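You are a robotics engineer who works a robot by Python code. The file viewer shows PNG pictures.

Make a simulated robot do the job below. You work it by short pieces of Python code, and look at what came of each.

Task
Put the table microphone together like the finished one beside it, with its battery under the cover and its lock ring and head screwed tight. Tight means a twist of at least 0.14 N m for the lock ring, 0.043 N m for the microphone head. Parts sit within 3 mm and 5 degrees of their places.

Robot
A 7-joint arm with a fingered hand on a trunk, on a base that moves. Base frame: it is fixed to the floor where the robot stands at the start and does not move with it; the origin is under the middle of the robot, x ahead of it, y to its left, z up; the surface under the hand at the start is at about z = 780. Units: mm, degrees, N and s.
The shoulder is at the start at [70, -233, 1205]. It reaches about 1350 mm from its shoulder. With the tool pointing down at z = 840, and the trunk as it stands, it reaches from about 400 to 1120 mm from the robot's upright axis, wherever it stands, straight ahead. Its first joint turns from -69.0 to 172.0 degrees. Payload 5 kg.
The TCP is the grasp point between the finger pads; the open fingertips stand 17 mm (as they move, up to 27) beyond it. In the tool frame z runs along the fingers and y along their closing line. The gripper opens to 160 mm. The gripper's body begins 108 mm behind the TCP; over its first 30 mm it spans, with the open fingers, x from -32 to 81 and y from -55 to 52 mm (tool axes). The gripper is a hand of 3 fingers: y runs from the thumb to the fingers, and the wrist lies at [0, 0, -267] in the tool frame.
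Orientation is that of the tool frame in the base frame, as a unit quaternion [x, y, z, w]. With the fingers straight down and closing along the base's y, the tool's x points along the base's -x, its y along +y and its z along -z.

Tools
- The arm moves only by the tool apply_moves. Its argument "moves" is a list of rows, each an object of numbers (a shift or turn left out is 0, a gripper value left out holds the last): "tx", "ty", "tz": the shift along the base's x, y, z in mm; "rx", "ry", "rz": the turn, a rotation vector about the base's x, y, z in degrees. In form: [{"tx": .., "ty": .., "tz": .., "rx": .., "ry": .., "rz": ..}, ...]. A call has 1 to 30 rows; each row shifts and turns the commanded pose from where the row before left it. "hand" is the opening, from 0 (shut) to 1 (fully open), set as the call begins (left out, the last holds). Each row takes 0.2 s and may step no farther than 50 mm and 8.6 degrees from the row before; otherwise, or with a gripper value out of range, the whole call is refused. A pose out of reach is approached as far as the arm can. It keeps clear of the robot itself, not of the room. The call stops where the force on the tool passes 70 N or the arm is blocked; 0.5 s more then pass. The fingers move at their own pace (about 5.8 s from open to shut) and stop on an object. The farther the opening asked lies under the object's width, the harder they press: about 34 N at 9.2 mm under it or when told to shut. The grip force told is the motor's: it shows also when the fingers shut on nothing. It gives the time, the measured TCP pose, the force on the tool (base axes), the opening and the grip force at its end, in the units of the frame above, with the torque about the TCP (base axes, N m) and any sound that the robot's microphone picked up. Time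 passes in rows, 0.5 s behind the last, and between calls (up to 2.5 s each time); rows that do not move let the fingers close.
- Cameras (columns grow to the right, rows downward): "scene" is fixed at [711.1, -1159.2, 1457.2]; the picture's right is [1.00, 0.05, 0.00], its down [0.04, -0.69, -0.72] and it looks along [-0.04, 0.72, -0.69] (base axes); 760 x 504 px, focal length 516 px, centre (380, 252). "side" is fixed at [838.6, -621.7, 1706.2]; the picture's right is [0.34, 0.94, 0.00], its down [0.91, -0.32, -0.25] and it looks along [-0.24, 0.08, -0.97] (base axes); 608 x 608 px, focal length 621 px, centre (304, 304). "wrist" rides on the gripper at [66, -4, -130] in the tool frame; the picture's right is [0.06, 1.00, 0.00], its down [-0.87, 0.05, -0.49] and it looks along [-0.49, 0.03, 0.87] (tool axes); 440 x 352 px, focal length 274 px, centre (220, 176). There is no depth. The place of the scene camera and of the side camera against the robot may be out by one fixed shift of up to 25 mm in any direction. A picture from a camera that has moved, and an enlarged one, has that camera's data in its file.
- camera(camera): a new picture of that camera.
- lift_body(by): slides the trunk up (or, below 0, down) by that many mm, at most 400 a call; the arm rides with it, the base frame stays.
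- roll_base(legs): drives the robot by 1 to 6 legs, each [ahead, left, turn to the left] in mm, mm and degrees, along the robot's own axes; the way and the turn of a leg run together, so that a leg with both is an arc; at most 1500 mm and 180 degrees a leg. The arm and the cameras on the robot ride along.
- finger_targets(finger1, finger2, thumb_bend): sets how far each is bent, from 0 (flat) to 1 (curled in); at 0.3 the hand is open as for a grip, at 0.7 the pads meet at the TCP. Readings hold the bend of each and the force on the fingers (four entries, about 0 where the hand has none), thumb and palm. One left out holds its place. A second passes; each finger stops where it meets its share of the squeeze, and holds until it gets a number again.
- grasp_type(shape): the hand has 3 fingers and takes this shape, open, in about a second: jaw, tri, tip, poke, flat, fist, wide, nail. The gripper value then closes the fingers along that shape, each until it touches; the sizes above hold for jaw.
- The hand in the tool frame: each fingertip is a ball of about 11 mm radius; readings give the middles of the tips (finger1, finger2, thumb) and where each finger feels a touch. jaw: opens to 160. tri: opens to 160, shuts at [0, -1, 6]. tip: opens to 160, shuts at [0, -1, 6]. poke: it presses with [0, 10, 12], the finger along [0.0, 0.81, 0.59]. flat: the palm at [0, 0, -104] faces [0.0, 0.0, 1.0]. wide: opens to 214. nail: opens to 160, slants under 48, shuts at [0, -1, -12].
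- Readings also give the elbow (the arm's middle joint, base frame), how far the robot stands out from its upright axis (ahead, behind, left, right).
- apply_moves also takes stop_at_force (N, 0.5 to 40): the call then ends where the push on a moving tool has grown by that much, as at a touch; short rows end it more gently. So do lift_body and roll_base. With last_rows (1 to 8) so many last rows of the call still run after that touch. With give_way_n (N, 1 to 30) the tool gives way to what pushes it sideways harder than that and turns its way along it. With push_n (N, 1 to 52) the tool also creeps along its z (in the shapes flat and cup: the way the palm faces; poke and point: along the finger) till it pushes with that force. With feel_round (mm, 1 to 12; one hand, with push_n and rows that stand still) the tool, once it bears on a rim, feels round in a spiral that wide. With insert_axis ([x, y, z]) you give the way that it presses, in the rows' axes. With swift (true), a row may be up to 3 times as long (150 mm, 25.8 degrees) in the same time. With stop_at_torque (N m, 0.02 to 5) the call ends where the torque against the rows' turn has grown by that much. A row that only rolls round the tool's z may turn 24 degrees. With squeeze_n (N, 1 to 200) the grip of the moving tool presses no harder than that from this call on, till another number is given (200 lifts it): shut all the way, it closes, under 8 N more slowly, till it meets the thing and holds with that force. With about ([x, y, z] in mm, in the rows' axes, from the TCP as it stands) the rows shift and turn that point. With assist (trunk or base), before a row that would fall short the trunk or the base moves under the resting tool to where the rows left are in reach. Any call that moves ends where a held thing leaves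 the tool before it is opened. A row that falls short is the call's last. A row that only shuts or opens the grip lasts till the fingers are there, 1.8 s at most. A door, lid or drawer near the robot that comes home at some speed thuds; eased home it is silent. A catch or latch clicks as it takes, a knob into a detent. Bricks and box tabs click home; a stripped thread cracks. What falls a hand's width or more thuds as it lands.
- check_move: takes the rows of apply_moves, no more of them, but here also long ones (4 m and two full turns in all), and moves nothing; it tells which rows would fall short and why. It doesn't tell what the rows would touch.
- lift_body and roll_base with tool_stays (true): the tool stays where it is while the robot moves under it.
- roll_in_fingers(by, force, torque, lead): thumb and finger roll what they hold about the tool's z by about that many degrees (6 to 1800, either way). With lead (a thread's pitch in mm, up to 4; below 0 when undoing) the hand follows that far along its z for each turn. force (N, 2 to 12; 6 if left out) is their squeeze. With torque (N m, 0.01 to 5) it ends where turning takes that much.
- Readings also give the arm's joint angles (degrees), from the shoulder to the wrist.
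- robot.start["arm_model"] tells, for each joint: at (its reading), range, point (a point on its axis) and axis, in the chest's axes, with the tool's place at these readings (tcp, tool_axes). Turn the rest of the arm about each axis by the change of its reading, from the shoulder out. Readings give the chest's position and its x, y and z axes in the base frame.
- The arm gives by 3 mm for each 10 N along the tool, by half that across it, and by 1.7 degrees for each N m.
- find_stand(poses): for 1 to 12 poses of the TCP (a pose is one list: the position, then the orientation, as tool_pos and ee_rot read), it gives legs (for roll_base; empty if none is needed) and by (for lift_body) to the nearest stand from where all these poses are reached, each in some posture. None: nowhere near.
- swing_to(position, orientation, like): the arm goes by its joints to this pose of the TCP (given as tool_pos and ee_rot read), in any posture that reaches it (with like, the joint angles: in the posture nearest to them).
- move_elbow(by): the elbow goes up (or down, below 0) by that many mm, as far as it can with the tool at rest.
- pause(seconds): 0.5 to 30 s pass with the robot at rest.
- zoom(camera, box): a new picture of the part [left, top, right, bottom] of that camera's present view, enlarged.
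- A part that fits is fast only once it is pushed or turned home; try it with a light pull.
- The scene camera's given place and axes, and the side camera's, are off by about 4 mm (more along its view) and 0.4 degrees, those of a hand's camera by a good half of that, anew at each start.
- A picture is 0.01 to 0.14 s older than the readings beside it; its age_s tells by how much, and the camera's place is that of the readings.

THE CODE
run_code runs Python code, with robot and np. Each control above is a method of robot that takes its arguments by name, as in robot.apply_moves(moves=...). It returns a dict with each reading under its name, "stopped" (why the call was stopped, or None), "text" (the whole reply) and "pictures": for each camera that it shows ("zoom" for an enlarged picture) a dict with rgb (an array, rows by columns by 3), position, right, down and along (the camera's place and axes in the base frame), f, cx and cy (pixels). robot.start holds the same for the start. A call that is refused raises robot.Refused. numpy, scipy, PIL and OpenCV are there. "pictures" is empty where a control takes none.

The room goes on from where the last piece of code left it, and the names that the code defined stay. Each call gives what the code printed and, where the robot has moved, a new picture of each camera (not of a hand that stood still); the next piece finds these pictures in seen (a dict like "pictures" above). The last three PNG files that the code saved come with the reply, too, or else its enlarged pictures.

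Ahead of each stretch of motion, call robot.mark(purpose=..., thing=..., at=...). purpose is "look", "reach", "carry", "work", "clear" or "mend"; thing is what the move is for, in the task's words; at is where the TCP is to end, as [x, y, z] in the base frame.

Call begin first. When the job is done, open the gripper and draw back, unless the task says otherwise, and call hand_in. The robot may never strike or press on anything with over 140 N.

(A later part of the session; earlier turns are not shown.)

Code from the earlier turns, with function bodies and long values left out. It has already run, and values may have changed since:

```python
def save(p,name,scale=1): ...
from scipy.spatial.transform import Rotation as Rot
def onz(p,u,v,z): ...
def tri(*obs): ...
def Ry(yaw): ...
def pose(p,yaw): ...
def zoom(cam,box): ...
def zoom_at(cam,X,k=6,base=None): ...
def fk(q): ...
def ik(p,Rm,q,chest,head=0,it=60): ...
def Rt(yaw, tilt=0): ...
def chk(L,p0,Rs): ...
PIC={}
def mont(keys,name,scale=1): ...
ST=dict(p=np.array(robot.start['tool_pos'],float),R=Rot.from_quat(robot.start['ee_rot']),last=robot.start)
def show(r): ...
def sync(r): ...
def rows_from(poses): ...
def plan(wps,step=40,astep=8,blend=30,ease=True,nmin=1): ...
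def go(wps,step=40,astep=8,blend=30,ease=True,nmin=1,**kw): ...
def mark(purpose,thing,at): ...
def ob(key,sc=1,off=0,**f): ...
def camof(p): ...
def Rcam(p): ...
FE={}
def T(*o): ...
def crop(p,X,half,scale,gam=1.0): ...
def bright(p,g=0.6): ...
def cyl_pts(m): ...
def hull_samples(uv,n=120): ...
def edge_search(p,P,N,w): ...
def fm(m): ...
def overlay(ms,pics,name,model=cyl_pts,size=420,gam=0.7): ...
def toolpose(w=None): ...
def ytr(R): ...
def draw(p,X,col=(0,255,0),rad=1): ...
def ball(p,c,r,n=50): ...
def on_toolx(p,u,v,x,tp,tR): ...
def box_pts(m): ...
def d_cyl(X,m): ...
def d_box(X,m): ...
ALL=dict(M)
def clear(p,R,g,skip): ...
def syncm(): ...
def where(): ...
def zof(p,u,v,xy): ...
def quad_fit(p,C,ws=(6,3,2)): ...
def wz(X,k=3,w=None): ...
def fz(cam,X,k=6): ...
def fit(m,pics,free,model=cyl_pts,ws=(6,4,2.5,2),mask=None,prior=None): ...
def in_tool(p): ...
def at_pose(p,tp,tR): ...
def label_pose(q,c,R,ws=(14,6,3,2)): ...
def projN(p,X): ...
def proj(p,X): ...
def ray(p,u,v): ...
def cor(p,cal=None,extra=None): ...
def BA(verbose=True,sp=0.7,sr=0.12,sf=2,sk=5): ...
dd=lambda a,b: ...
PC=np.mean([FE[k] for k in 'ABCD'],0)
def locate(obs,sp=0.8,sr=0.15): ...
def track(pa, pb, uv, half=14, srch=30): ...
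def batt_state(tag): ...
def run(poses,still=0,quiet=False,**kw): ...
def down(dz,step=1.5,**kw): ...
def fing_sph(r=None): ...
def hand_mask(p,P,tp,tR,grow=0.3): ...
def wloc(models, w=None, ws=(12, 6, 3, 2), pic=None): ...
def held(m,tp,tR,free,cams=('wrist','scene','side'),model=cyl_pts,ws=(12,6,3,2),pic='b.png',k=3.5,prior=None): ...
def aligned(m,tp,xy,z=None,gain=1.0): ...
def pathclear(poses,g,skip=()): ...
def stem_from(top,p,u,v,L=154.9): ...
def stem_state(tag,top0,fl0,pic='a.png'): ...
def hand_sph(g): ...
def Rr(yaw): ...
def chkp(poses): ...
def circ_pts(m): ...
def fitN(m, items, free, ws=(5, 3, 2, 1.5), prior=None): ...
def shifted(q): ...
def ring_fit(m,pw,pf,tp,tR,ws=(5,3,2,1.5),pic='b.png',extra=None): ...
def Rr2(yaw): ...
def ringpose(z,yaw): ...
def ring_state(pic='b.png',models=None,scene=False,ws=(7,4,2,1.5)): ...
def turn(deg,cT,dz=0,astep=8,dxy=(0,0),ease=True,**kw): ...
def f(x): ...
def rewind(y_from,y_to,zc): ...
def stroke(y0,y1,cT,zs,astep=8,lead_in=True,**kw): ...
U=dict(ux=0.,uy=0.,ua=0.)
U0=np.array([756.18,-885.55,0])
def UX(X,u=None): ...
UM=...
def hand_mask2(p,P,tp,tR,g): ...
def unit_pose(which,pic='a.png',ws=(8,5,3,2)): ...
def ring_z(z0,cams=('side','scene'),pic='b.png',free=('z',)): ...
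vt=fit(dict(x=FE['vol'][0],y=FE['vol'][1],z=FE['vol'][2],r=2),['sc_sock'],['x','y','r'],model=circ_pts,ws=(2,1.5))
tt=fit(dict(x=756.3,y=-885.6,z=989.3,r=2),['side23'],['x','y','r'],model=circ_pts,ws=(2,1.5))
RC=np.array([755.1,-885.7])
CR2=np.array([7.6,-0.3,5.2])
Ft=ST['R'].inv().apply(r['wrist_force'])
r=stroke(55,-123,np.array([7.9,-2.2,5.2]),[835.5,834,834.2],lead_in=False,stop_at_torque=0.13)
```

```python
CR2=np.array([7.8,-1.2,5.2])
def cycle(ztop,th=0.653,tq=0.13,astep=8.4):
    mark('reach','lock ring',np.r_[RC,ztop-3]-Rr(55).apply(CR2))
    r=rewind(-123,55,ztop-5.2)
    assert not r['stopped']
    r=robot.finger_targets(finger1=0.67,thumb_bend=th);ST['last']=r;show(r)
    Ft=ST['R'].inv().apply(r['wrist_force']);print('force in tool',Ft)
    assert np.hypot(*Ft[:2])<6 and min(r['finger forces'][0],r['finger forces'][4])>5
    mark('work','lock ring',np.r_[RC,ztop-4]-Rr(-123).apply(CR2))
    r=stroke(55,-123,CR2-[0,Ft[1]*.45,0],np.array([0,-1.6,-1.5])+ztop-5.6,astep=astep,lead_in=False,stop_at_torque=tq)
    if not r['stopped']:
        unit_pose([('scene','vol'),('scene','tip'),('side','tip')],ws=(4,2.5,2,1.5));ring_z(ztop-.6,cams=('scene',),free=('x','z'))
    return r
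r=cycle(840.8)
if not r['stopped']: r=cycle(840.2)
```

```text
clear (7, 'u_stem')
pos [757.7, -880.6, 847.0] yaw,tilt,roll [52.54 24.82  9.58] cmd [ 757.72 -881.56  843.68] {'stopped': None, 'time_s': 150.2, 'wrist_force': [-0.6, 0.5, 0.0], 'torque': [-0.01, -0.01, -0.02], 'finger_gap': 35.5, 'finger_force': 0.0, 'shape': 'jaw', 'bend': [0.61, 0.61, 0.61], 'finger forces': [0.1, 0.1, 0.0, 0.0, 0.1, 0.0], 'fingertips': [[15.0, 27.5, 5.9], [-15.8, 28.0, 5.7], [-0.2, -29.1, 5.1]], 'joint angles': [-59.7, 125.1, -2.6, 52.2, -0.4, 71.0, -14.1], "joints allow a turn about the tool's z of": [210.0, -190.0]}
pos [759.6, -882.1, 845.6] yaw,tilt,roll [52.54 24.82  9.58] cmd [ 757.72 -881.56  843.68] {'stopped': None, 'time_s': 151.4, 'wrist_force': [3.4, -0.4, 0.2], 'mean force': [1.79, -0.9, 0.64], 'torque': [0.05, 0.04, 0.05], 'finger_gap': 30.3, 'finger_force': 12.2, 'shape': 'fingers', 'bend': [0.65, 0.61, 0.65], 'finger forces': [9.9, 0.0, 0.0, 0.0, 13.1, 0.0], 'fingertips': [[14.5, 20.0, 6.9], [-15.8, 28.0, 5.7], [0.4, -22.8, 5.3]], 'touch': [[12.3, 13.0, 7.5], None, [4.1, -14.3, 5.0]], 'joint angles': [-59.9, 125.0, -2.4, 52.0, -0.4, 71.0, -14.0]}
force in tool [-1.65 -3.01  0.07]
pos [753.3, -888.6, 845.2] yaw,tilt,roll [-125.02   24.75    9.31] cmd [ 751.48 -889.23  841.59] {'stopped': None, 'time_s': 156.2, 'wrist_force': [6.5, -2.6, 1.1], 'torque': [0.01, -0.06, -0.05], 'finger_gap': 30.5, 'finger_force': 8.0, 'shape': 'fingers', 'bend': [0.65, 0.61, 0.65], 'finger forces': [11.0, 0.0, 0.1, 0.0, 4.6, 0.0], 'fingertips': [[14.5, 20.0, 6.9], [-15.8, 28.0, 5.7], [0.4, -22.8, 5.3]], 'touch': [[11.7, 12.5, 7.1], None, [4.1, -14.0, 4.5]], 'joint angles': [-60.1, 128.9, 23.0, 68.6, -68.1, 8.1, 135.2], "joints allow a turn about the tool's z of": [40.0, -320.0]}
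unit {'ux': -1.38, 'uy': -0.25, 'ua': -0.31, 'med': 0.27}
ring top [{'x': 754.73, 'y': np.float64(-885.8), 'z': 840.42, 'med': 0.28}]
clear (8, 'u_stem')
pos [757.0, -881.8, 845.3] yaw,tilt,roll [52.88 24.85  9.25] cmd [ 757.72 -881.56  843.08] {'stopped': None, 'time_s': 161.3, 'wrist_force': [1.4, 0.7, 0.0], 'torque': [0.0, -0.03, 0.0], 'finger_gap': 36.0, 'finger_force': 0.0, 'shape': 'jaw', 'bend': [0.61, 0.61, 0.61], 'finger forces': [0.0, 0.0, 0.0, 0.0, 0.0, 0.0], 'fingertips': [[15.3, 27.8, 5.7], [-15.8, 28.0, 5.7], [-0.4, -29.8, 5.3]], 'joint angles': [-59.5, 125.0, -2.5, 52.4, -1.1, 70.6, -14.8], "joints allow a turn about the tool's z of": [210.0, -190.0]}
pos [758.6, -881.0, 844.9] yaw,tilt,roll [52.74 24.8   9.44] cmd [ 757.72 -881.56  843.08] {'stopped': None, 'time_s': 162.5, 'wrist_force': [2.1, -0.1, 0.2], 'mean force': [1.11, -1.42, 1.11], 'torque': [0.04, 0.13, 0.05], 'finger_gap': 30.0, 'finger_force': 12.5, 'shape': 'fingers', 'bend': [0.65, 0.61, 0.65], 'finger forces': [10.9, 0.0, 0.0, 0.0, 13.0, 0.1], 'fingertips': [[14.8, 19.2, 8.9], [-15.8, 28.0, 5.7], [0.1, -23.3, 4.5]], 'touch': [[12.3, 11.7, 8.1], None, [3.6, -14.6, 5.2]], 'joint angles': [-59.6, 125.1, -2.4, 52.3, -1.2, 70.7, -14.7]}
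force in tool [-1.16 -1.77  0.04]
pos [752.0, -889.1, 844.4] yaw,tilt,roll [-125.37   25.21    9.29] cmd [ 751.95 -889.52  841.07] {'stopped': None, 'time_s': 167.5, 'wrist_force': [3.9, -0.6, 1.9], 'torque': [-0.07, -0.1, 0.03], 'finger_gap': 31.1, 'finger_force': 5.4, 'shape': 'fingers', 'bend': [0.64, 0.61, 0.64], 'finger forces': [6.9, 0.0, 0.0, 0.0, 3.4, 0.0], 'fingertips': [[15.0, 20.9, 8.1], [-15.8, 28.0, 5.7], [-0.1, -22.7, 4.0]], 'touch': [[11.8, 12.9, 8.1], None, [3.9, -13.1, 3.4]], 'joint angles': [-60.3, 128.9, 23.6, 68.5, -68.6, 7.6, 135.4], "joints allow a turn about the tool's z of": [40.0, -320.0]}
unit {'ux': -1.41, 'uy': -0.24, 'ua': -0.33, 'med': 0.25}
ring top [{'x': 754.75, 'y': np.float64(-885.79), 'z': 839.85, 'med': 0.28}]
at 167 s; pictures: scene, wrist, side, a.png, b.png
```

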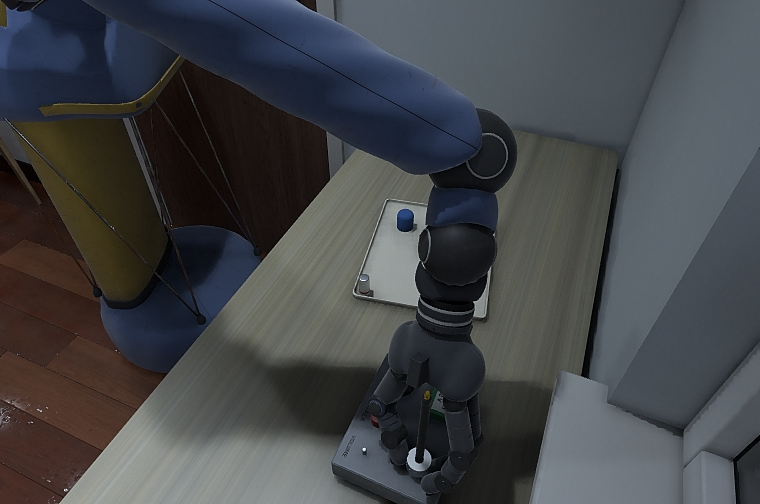

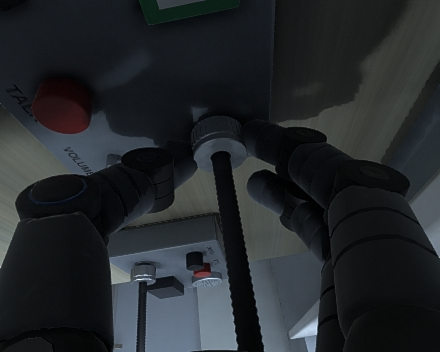

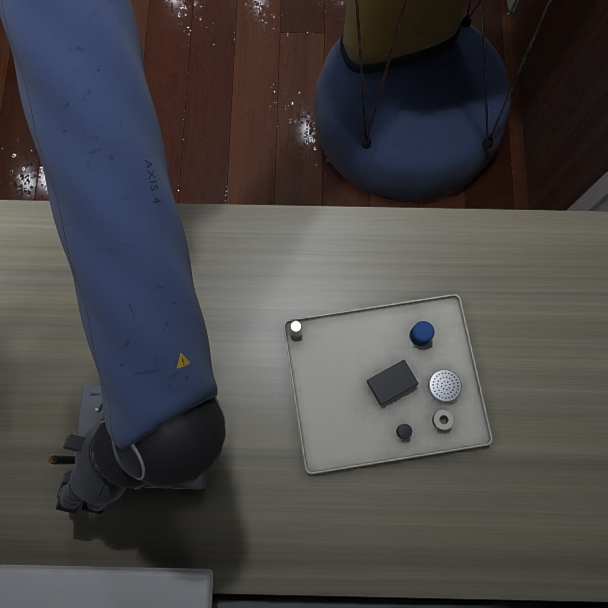

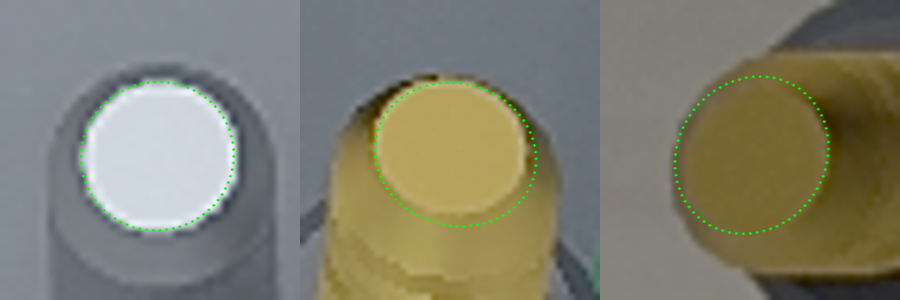

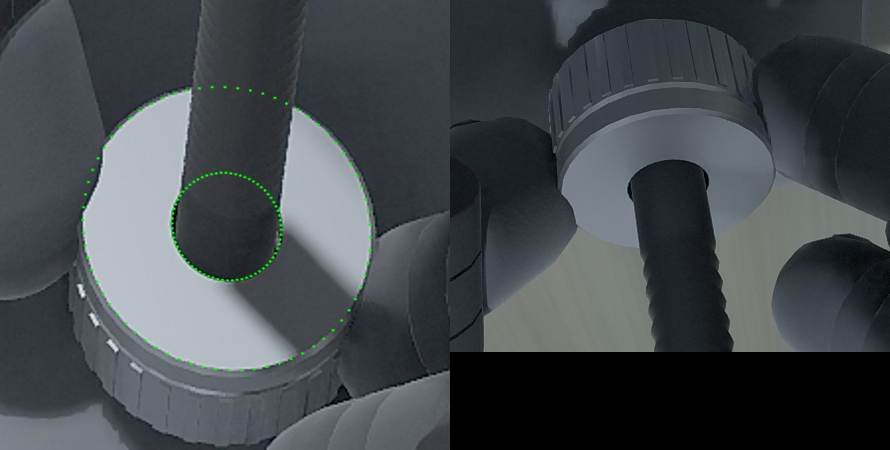

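```python
RC=np.array([756.0,-886.0])
r=cycle(839.8)
if not r['stopped']: r=cycle(839.3)
```

```text
clear (9, 'u_stem')
pos [758.1, -882.8, 844.6] yaw,tilt,roll [52.87 24.75  9.3 ] cmd [ 758.62 -881.86  842.68] {'stopped': None, 'time_s': 172.8, 'wrist_force': [-0.3, -0.5, 0.0], 'torque': [0.0, 0.0, -0.01], 'finger_gap': 35.2, 'finger_force': 0.1, 'shape': 'jaw', 'bend': [0.61, 0.61, 0.61], 'finger forces': [0.0, 0.1, 0.0, 0.0, 0.0, 0.0], 'fingertips': [[14.8, 27.7, 6.1], [-15.8, 28.0, 5.7], [-0.4, -29.1, 4.6]], 'joint angles': [-59.9, 125.3, -3.7, 52.1, 3.1, 70.7, -11.3], "joints allow a turn about the tool's z of": [210.0, -190.0]}
pos [758.1, -882.9, 844.9] yaw,tilt,roll [52.44 24.7   9.39] cmd [ 758.62 -881.86  842.68] {'stopped': None, 'time_s': 174.0, 'wrist_force': [-1.0, 0.7, 1.3], 'mean force': [-0.68, -0.24, 1.06], 'torque': [0.01, 0.1, 0.04], 'finger_gap': 30.1, 'finger_force': 10.0, 'shape': 'fingers', 'bend': [0.65, 0.61, 0.65], 'finger forces': [10.9, 0.0, 0.0, 0.0, 9.6, 0.1], 'fingertips': [[15.2, 19.9, 8.4], [-15.8, 28.0, 5.7], [0.3, -23.1, 4.8]], 'touch': [[11.6, 11.7, 7.5], None, [3.6, -14.0, 5.7]], 'joint angles': [-60.0, 125.3, -3.6, 52.0, 3.0, 70.8, -11.2]}
force in tool [-0.5   1.39 -1.  ]
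pos [752.0, -889.0, 843.4] yaw,tilt,roll [-125.48   24.99    9.15] cmd [ 754.05 -890.55  840.87] {'stopped': None, 'time_s': 179.0, 'wrist_force': [-2.2, 0.6, 0.2], 'torque': [0.02, -0.04, 0.04], 'finger_gap': 30.1, 'finger_force': 10.8, 'shape': 'fingers', 'bend': [0.66, 0.61, 0.64], 'finger forces': [9.2, 0.1, 0.0, 0.0, 11.7, 0.0], 'fingertips': [[15.6, 18.6, 6.6], [-15.8, 28.0, 5.7], [0.3, -23.1, 4.8]], 'touch': [[11.9, 11.7, 6.6], None, [4.9, -15.8, 5.1]], 'joint angles': [-60.2, 129.7, 21.9, 68.3, -67.3, 9.0, 135.9], "joints allow a turn about the tool's z of": [40.0, -320.0]}
unit {'ux': -1.4, 'uy': -0.23, 'ua': -0.31, 'med': 0.26}
ring top [{'x': 754.77, 'y': np.float64(-885.78), 'z': 839.34, 'med': 0.26}]
clear (7, 'u_stem')
pos [756.2, -881.1, 843.3] yaw,tilt,roll [52.65 25.14  9.67] cmd [ 758.62 -881.86  842.18] {'stopped': None, 'time_s': 184.2, 'wrist_force': [0.6, -0.1, 1.2], 'torque': [0.0, -0.01, 0.04], 'finger_gap': 34.8, 'finger_force': 0.0, 'shape': 'jaw', 'bend': [0.61, 0.61, 0.61], 'finger forces': [0.0, 0.0, 0.0, 0.0, 0.0, 0.1], 'fingertips': [[14.8, 27.8, 5.5], [-15.8, 28.0, 5.7], [-0.6, -29.8, 5.3]], 'joint angles': [-60.2, 124.9, -2.6, 52.0, 1.3, 71.0, -12.9], "joints allow a turn about the tool's z of": [210.0, -190.0]}
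pos [757.7, -881.5, 844.8] yaw,tilt,roll [52.68 24.89  9.66] cmd [ 758.62 -881.86  842.18] {'stopped': None, 'time_s': 185.3, 'wrist_force': [0.1, 0.3, 0.9], 'mean force': [0.34, -0.19, 0.94], 'torque': [0.04, 0.07, 0.02], 'finger_gap': 30.0, 'finger_force': 11.3, 'shape': 'fingers', 'bend': [0.65, 0.61, 0.64], 'finger forces': [10.6, 0.0, 0.1, 0.0, 11.1, 0.0], 'fingertips': [[15.1, 19.0, 7.3], [-15.8, 28.0, 5.7], [0.4, -23.2, 4.7]], 'touch': [[11.9, 11.6, 8.2], None, [3.5, -15.0, 4.4]], 'joint angles': [-60.3, 125.0, -2.6, 51.8, 1.2, 71.0, -12.8]}
force in tool [-0.65  0.21 -0.67]
pos [753.0, -889.0, 843.1] yaw,tilt,roll [-125.07   24.86    9.01] cmd [ 753.6  -890.27  840.3 ] {'stopped': None, 'time_s': 190.3, 'wrist_force': [-0.1, 0.3, 0.9], 'torque': [0.01, 0.0, 0.02], 'finger_gap': 30.0, 'finger_force': 9.4, 'shape': 'fingers', 'bend': [0.65, 0.61, 0.66], 'finger forces': [9.5, 0.1, 0.0, 0.0, 9.6, 0.1], 'fingertips': [[15.1, 20.1, 6.4], [-15.8, 28.0, 5.7], [0.0, -22.9, 7.6]], 'touch': [[12.3, 13.1, 8.0], None, [4.2, -14.8, 6.0]], 'joint angles': [-60.2, 129.4, 22.3, 68.4, -67.5, 8.8, 135.4], "joints allow a turn about the tool's z of": [40.0, -320.0]}
unit {'ux': -1.4, 'uy': -0.23, 'ua': -0.31, 'med': 0.28}
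ring top [{'x': 754.76, 'y': np.float64(-885.78), 'z': 838.88, 'med': 0.27}]
at 190 s; pictures: scene, wrist, side, a.png, b.png
```

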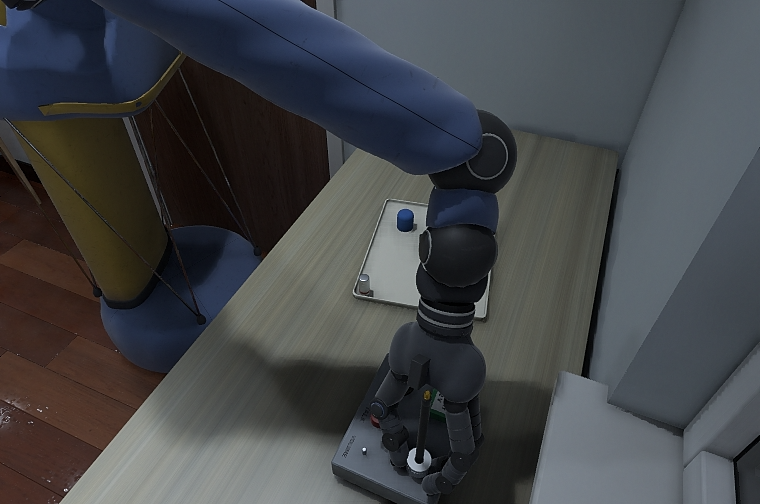

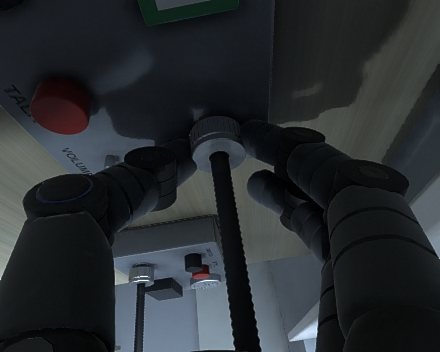

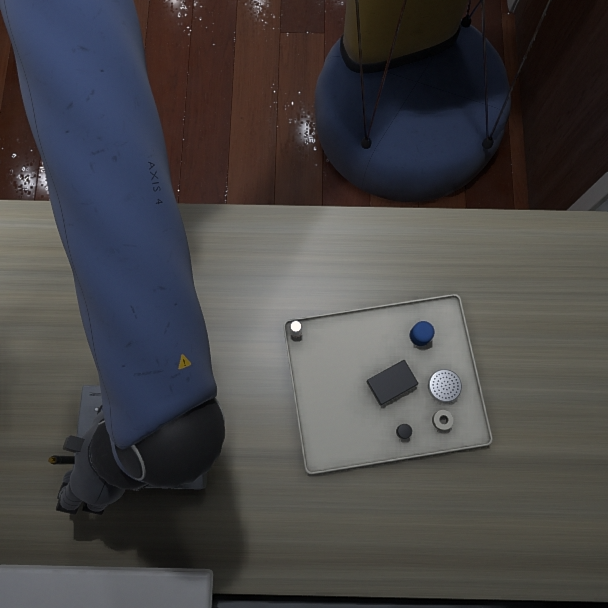

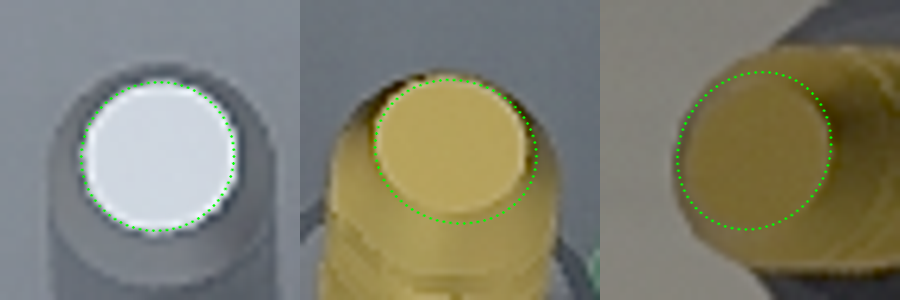

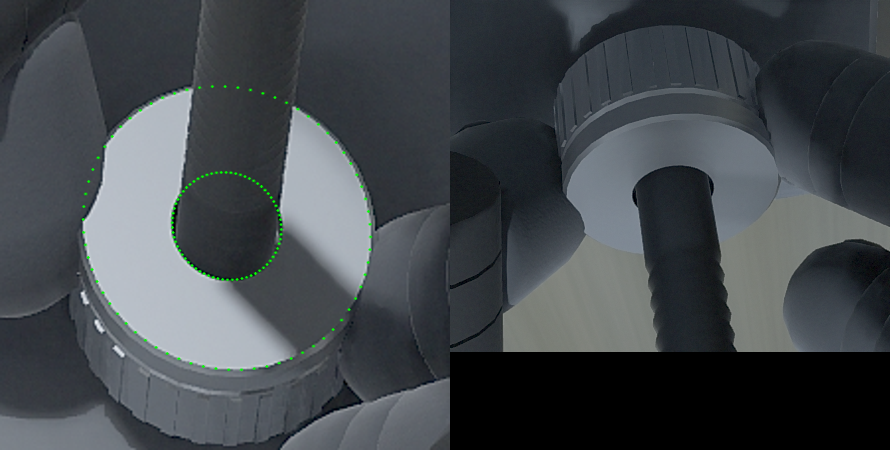

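```python
r=cycle(839.5,tq=0.14,astep=6.2)
```

```text
clear (8, 'u_stem')
pos [757.6, -881.8, 844.9] yaw,tilt,roll [52.88 25.07  9.41] cmd [ 758.62 -881.86  842.38] {'stopped': None, 'time_s': 195.8, 'wrist_force': [0.1, -0.6, 0.5], 'torque': [0.0, 0.0, -0.02], 'finger_gap': 34.2, 'finger_force': 0.0, 'shape': 'jaw', 'bend': [0.61, 0.61, 0.61], 'finger forces': [0.1, 0.0, 0.0, 0.0, 0.1, 0.0], 'fingertips': [[15.0, 28.0, 6.2], [-15.8, 28.0, 5.7], [0.3, -29.6, 5.1]], 'joint angles': [-60.0, 125.0, -2.6, 52.0, 0.6, 70.8, -13.4], "joints allow a turn about the tool's z of": [210.0, -190.0]}
pos [757.9, -881.8, 844.5] yaw,tilt,roll [52.68 24.89  9.66] cmd [ 758.62 -881.86  842.38] {'stopped': None, 'time_s': 197.0, 'wrist_force': [0.0, -1.4, 1.5], 'mean force': [0.39, -0.3, 1.07], 'torque': [0.08, 0.13, 0.04], 'finger_gap': 30.3, 'finger_force': 11.5, 'shape': 'fingers', 'bend': [0.65, 0.61, 0.64], 'finger forces': [11.4, 0.0, 0.0, 0.0, 11.7, 0.1], 'fingertips': [[14.9, 20.2, 7.6], [-15.8, 28.0, 5.7], [-0.1, -23.1, 4.8]], 'touch': [[11.9, 12.8, 8.0], None, [3.5, -14.6, 3.4]], 'joint angles': [-60.2, 125.1, -2.5, 51.8, 0.6, 71.0, -13.3]}
force in tool [ 0.39 -0.55 -1.94]
pos [754.2, -888.2, 842.3] yaw,tilt,roll [-125.09   25.01    9.06] cmd [ 753.31 -890.1   840.45] {'stopped': None, 'time_s': 203.5, 'wrist_force': [-0.9, -1.0, 2.8], 'torque': [0.0, -0.05, 0.07], 'finger_gap': 30.5, 'finger_force': 8.7, 'shape': 'fingers', 'bend': [0.66, 0.61, 0.65], 'finger forces': [8.4, 0.0, 0.0, 0.0, 8.6, 0.0], 'fingertips': [[14.2, 18.9, 7.1], [-15.8, 28.0, 5.7], [-0.3, -24.4, 6.4]], 'touch': [[12.1, 11.6, 7.8], None, [3.1, -15.7, 4.5]], 'joint angles': [-60.6, 129.5, 22.6, 68.0, -67.7, 8.9, 135.3], "joints allow a turn about the tool's z of": [40.0, -320.0]}
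unit {'ux': -1.4, 'uy': -0.23, 'ua': -0.31, 'med': 0.26}
ring top [{'x': 754.76, 'y': np.float64(-885.78), 'z': 838.38, 'med': 0.28}]
at 203 s; pictures: scene, wrist, side, a.png, b.png
```

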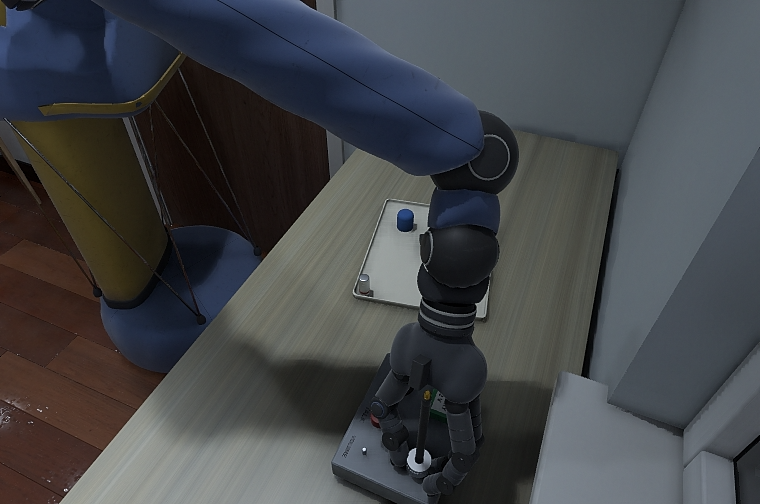

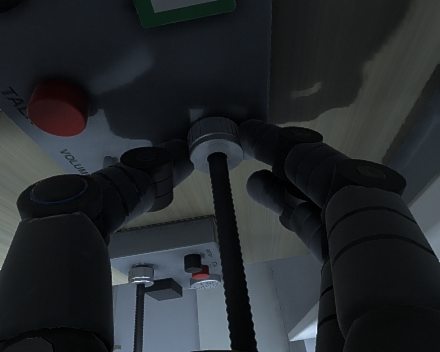

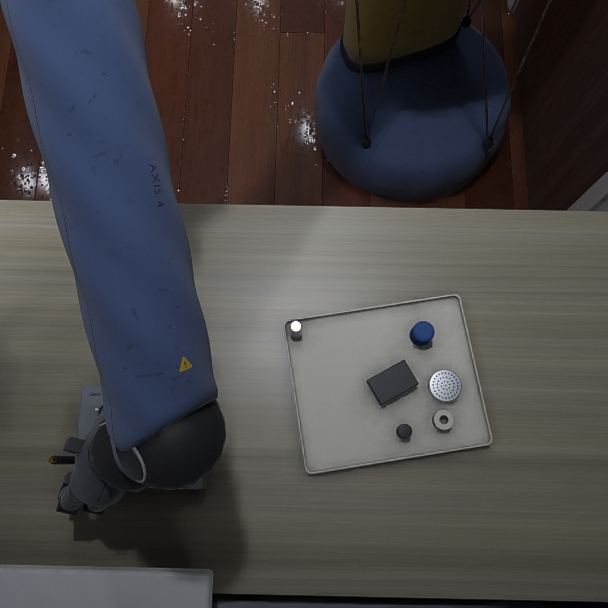

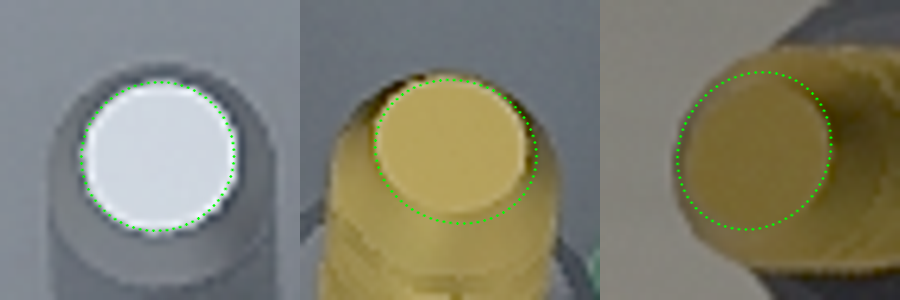

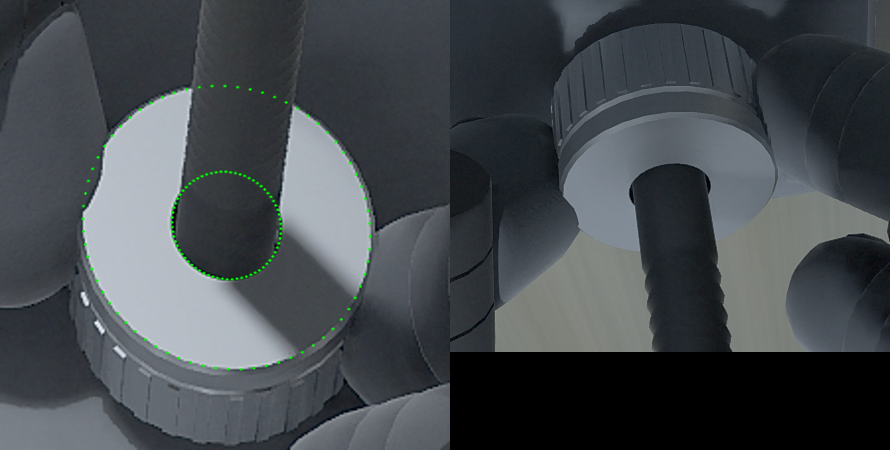

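```python
r=cycle(839.3,tq=0.14,astep=6.2)
```

```text
clear (8, 'u_stem')
pos [757.5, -881.1, 843.4] yaw,tilt,roll [52.71 24.73  9.33] cmd [ 758.62 -881.86  842.18] {'stopped': None, 'time_s': 208.8, 'wrist_force': [0.8, -0.1, 0.6], 'torque': [0.01, 0.02, -0.01], 'finger_gap': 35.5, 'finger_force': 0.0, 'shape': 'jaw', 'bend': [0.61, 0.61, 0.61], 'finger forces': [0.0, 0.1, 0.1, 0.1, 0.8, 0.0], 'fingertips': [[14.7, 28.3, 7.2], [-15.8, 28.0, 5.7], [0.0, -30.1, 4.6]], 'touch': [None, None, [7.0, -33.2, 17.7]], 'joint angles': [-60.2, 125.0, -2.2, 52.1, -0.5, 70.6, -14.2], "joints allow a turn about the tool's z of": [210.0, -190.0]}
pos [757.9, -881.0, 843.3] yaw,tilt,roll [52.46 24.78  9.5 ] cmd [ 758.62 -881.86  842.18] {'stopped': None, 'time_s': 210.0, 'wrist_force': [0.8, 0.4, 0.5], 'mean force': [0.25, -0.62, 0.93], 'torque': [0.01, 0.04, 0.07], 'finger_gap': 30.9, 'finger_force': 10.7, 'shape': 'fingers', 'bend': [0.65, 0.61, 0.64], 'finger forces': [10.5, 0.1, 0.0, 0.0, 10.9, 0.0], 'fingertips': [[13.6, 20.4, 8.1], [-15.8, 28.0, 5.7], [0.3, -23.0, 5.0]], 'touch': [[10.3, 13.3, 7.5], None, [3.8, -15.0, 3.8]], 'joint angles': [-60.3, 125.0, -2.1, 52.0, -0.5, 70.6, -14.1]}
force in tool [-0.94 -0.38 -0.18]
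pos [759.9, -883.6, 843.0] yaw,tilt,roll [ 5.4  24.71  9.76] cmd [ 759.9 -883.6  843. ] {'stopped': 'stopped in row 9: the torque grew by the amount asked; the commanded pose is now the measured one', 'time_s': 213.2, 'wrist_force': [-2.2, 0.7, 5.5], 'torque': [-0.08, 0.0, 0.01], 'finger_gap': 31.0, 'finger_force': 7.0, 'shape': 'fingers', 'bend': [0.65, 0.61, 0.65], 'finger forces': [5.6, 0.0, 0.0, 0.0, 8.3, 0.1], 'fingertips': [[13.6, 20.4, 8.1], [-15.8, 28.0, 5.7], [0.4, -23.3, 6.2]], 'touch': [[12.9, 12.2, 7.2], None, [4.0, -18.4, 11.1]], 'joint angles': [-41.6, 116.5, -1.5, 71.6, -18.9, 38.7, 14.3], "joints allow a turn about the tool's z of": [180.0, -240.0], 'stopped in row 9': 'the torque grew by the amount asked; the commanded pose is now the measured one'}
at 213 s; pictures: scene, wrist, side
```

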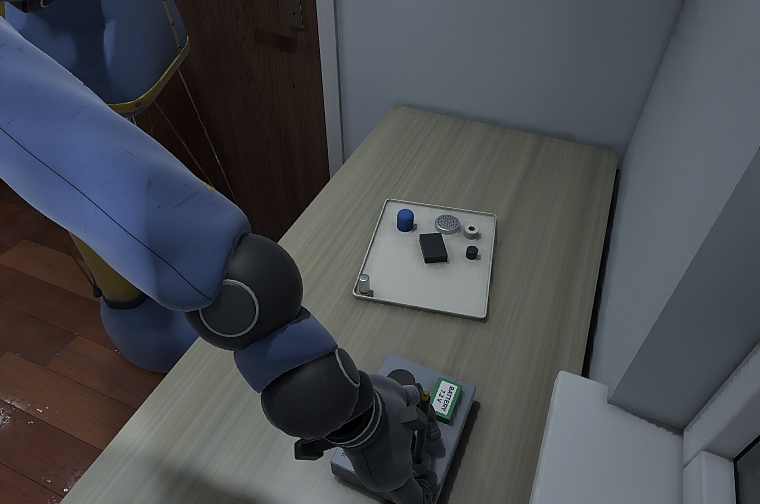

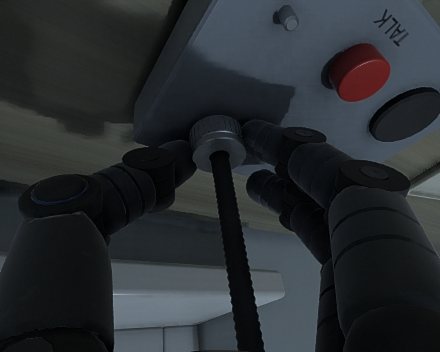

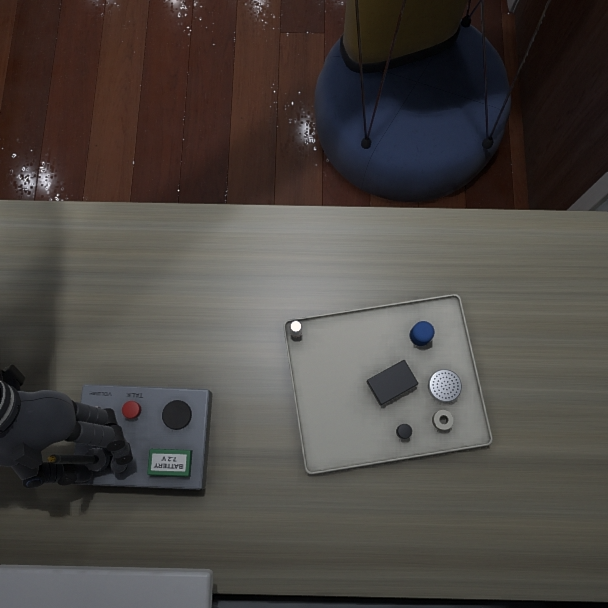

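```python
mark('work','lock ring',(760,-884.5,845.5))
ST['p']=np.array([760.6,-883.8,841.4])
r=run([(np.array([759.8,-883.6,843.5]),ST['R']),(np.array([759.8,-883.6,845.8]),ST['R'])],hand=35/160,squeeze_n=28)
r=robot.finger_targets(finger1=0.676,thumb_bend=0.656);ST['last']=r;show(r)
PIC['k0']=wz(UX(U0)+[0,0,832],5)
Ft=ST['R'].inv().apply(r['wrist_force']);print(Ft)
if np.hypot(*Ft[:2])<6 and min(r['finger forces'][0],r['finger forces'][4])>7:
    for i in range(4):
        r=turn(-3,CR2,astep=1.5,quiet=True);print(round(ytr(Rot.from_quat(r['ee_rot']))[0],1),r['torque'],r['wrist_force'],r['finger forces'],r.get('touch'),r.get('heard'))
        if r['torque'][2]>0.2: break
PIC['k1']=wz(UX(U0)+[0,0,832],5);mont([bright(PIC['k0']),bright(PIC['k1'])],'a.png',1.7)
```

```text
pos [758.9, -884.8, 846.0] yaw,tilt,roll [ 5.3  24.68  9.65] cmd [ 759.8 -883.6  845.8] {'stopped': None, 'time_s': 214.8, 'wrist_force': [0.6, -0.5, 0.3], 'torque': [0.01, 0.02, 0.01], 'finger_gap': 33.6, 'finger_force': 0.0, 'shape': 'jaw', 'bend': [0.61, 0.61, 0.62], 'finger forces': [0.0, 0.0, 0.0, 0.0, 0.1, 0.0], 'fingertips': [[15.2, 27.7, 6.7], [-14.5, 26.9, 7.3], [0.1, -28.9, 4.8]], 'joint angles': [-40.7, 116.5, -1.9, 71.9, -19.3, 38.6, 14.3], "joints allow a turn about the tool's z of": [180.0, -240.0]}
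pos [759.2, -884.5, 845.8] yaw,tilt,roll [ 5.18 24.67  9.68] cmd [ 759.8 -883.6  845.8] {'stopped': None, 'time_s': 216.1, 'wrist_force': [-0.4, 0.9, 0.7], 'mean force': [-0.51, 0.83, 0.25], 'torque': [0.06, 0.01, -0.05], 'finger_gap': 29.8, 'finger_force': 11.0, 'shape': 'fingers', 'bend': [0.65, 0.61, 0.65], 'finger forces': [11.5, 0.0, 0.0, 0.0, 10.2, 0.0], 'fingertips': [[14.2, 19.0, 6.3], [-14.5, 26.9, 7.3], [0.1, -23.3, 5.1]], 'touch': [[11.9, 11.6, 6.7], None, [3.3, -13.6, 4.8]], 'joint angles': [-40.8, 116.5, -1.8, 71.9, -19.3, 38.7, 14.4]}
[-0.01  1.05 -0.6 ]
2.2 [0.04, 0.03, 0.06] [1.4, 0.0, -0.3] [11.3, 0.0, 0.0, 0.0, 11.8, 0.1] [[13.0, 11.9, 6.9], None, [2.6, -14.3, 5.5]] None
-0.8 [0.01, -0.02, 0.01] [-1.2, 1.0, 0.9] [10.2, 0.0, 0.1, 0.1, 8.0, 0.0] [[11.0, 12.1, 7.2], None, [3.5, -14.5, 5.7]] None
-3.6 [0.1, 0.0, 0.07] [-0.3, 2.5, -0.2] [12.8, 0.0, 0.1, 0.0, 9.5, 0.1] [[11.6, 12.3, 7.4], None, [4.0, -14.4, 4.6]] None
-6.6 [-0.03, 0.03, 0.16] [-1.7, 0.2, 0.3] [12.1, 0.0, 0.0, 0.1, 11.8, 0.0] [[11.7, 11.2, 7.6], None, [4.5, -15.4, 6.5]] None
at 219 s; pictures: scene, wrist, side, a.png
```

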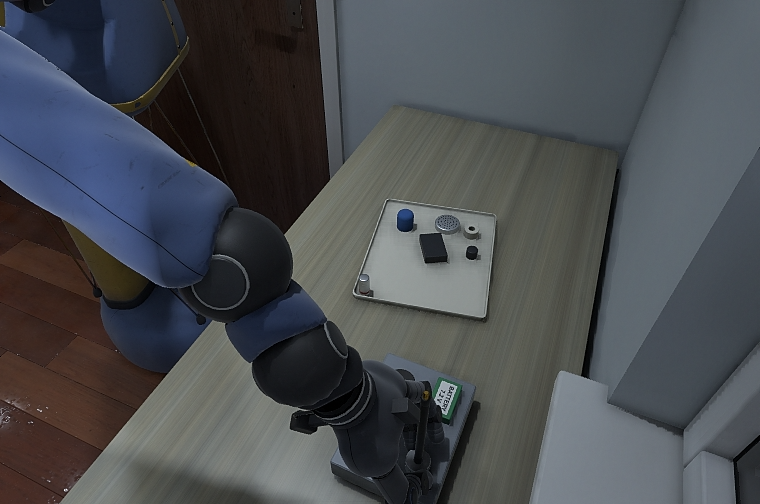

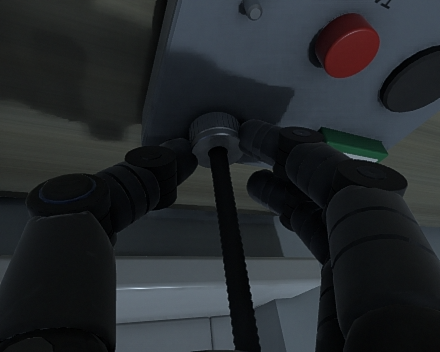

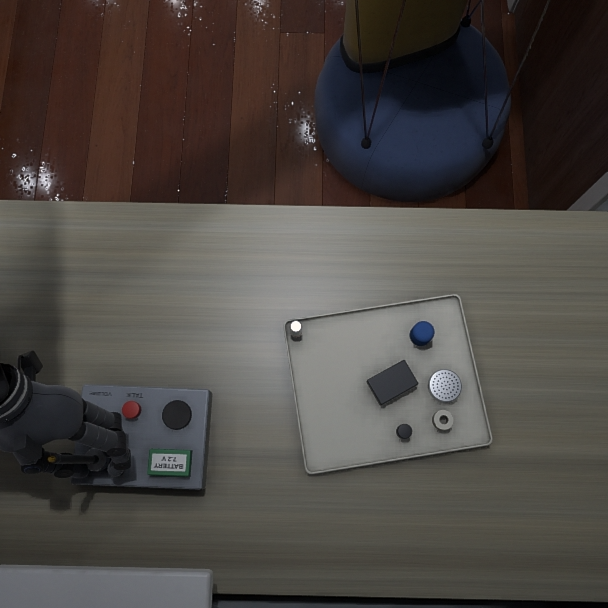

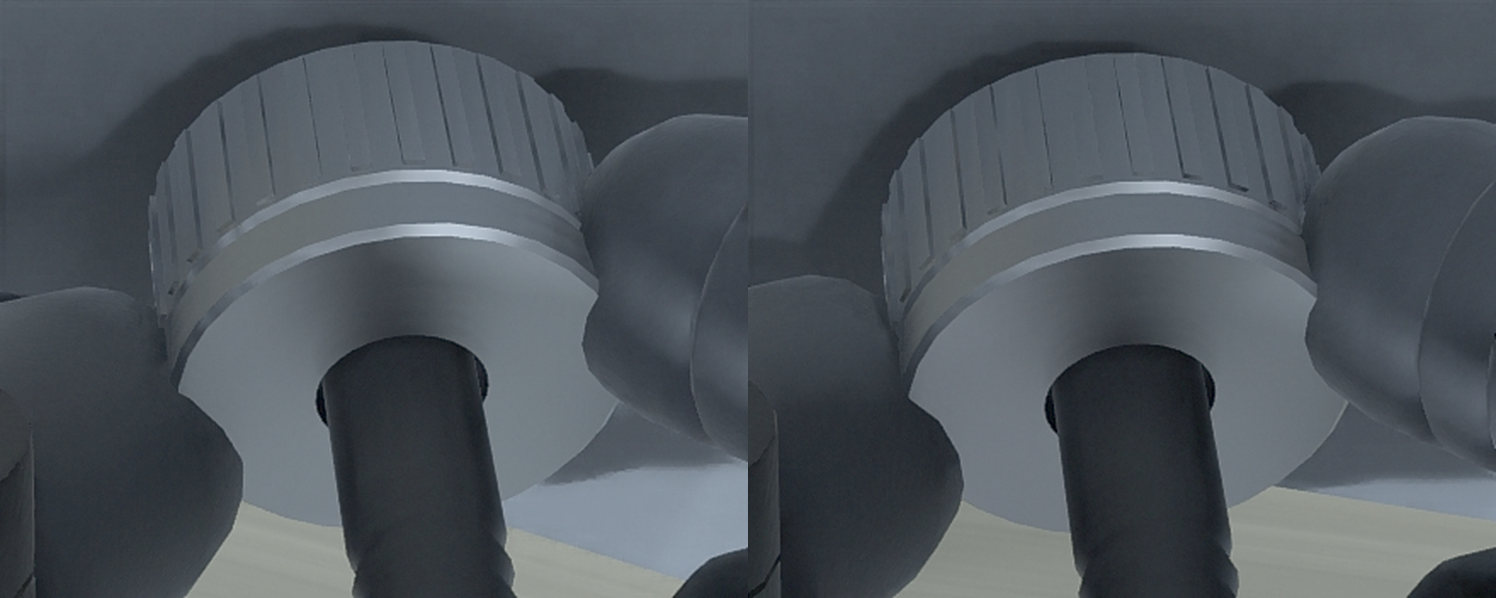

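```python
def tz(r): return r['torque'][2]-np.cross(ST['R'].apply(CR2)/1000,r['wrist_force'])[2]
for i in range(6):
    r=turn(-3,CR2,astep=1.5,quiet=True);print(round(ytr(Rot.from_quat(r['ee_rot']))[0],1),round(tz(r),3),r['wrist_force'],r['finger forces'],r.get('touch'),r.get('heard'))
    if tz(r)>0.22: break
print([round(tz(robot.pause(seconds=0.5)),3) for i in range(2)])
PIC['k2']=wz(UX(U0)+[0,0,832],5);mont([bright(PIC['k1']),bright(PIC['k2'])],'b.png',1.7)
unit_pose([('side','red'),('side','label'),('side','spk')],ws=(6,3,2,1.5))
```

```text
-9.4 0.203 [0.5, 0.6, -0.5] [13.4, 0.0, 0.0, 0.0, 13.0, 0.1] [[10.7, 12.4, 6.0], None, [5.4, -16.2, 4.5]] None
-12.5 0.239 [-3.2, 0.2, 0.8] [15.5, 0.0, 0.0, 0.0, 13.6, 0.0] [[11.4, 13.0, 7.8], None, [5.5, -15.7, 5.2]] None
[np.float64(0.15), np.float64(0.157)]
unit {'ux': -2.38, 'uy': -0.86, 'ua': -0.9, 'med': 0.28}
at 222 s; pictures: scene, wrist, side, b.png, a.png
```

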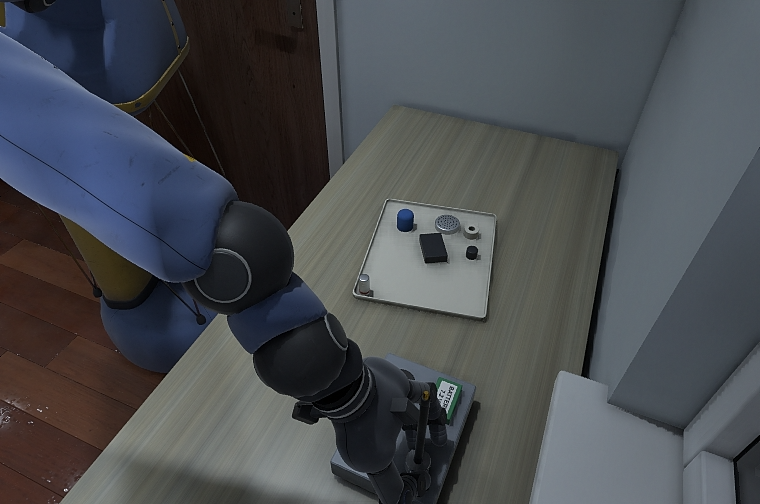

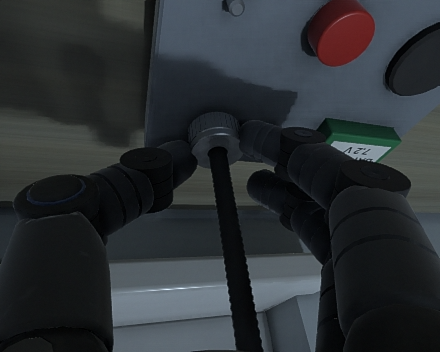

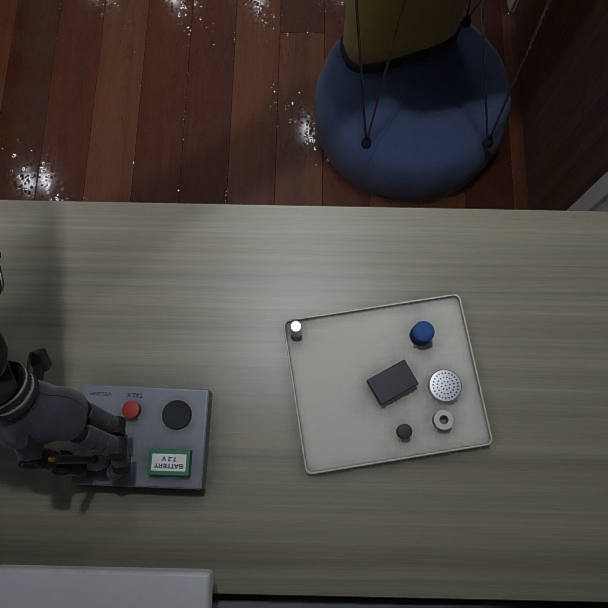

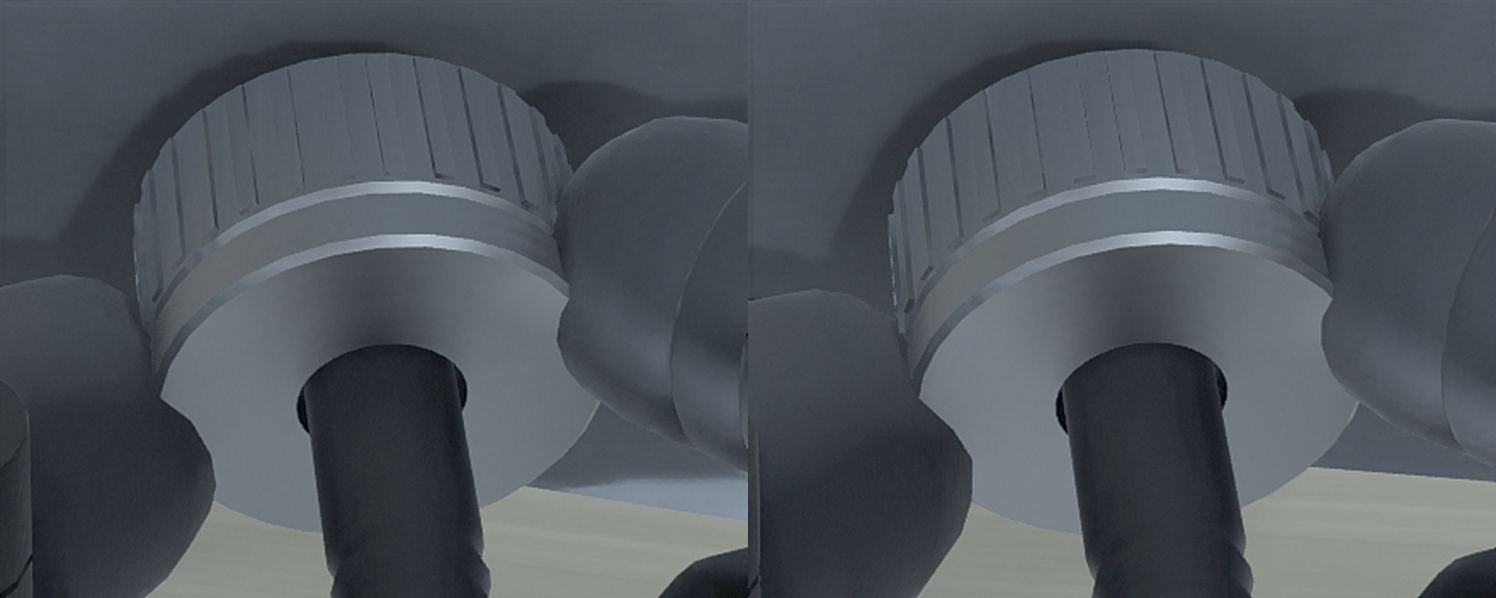

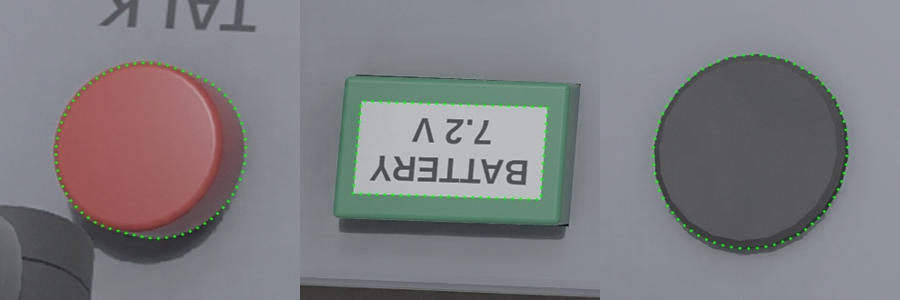

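```python
r=turn(-4,CR2,astep=1.4,dz=-1,quiet=True);print(round(ytr(Rot.from_quat(r['ee_rot']))[0],1),round(tz(r),3),r['wrist_force'],r['finger forces'],r.get('touch'),r.get('heard'))
print([round(tz(robot.pause(seconds=0.5)),3) for i in range(1)])
unit_pose([('side','red'),('side','label'),('side','spk')],ws=(6,3,2,1.5))
m=ALL['knob']
print([(y,)+clear(np.array([m['x'],m['y'],802.5])-Rt(y).apply([0,3,0]),Rt(y),24,['knob','floor']) for y in range(-120,-29,10)])
print([(y,)+clear(np.array([686,-870,837])-Rt(y).apply([0,3,0]),Rt(y),24,['u_vol','unit']) for y in range(-120,31,10)])
print('cover',clear(np.array([785,-466.5,803]),Rt(100.3-180),52,['cover','floor']),clear(np.array([785,-466.5,803]),Rt(100.3-180),52,['cover','floor','knob']),clear(PC+[0,0,21],Rt(69-180),50,['u_batt','unit']))
```

```text
-16.5 0.173 [-0.7, 0.8, -0.1] [12.3, 0.0, 0.0, 0.1, 11.2, 0.0] [[11.8, 12.6, 6.1], None, [4.5, -15.2, 3.3]] None
[np.float64(0.181)]
unit {'ux': -2.37, 'uy': -0.86, 'ua': -0.9, 'med': 0.26}
[(-120, 2, 'rim2'), (-110, 3, 'rim2'), (-100, 4, 'rim2'), (-90, 3, 'rim2'), (-80, 2, 'rim2'), (-70, 2, 'rim2'), (-60, 2, 'rim2'), (-50, 2, 'rim2'), (-40, 1, 'holder'), (-30, 0, 'holder')]
[(-120, -2, 'u_stem'), (-110, 0, 'u_stem'), (-100, 3, 'u_stem'), (-90, -2, 'u_stem'), (-80, -1, 'u_stem'), (-70, -1, 'u_red'), (-60, -2, 'u_red'), (-50, -3, 'u_red'), (-40, -2, 'u_red'), (-30, 1, 'u_red'), (-20, 2, 'u_red'), (-10, -1, 'u_red'), (0, -2, 'u_red'), (10, -2, 'u_red'), (20, -1, 'u_red'), (30, 2, 'u_red')]
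cover (0, 'knob') (11, 'holder') (1, 'u_spk')
at 224 s; pictures: scene, wrist, side, a.png
```

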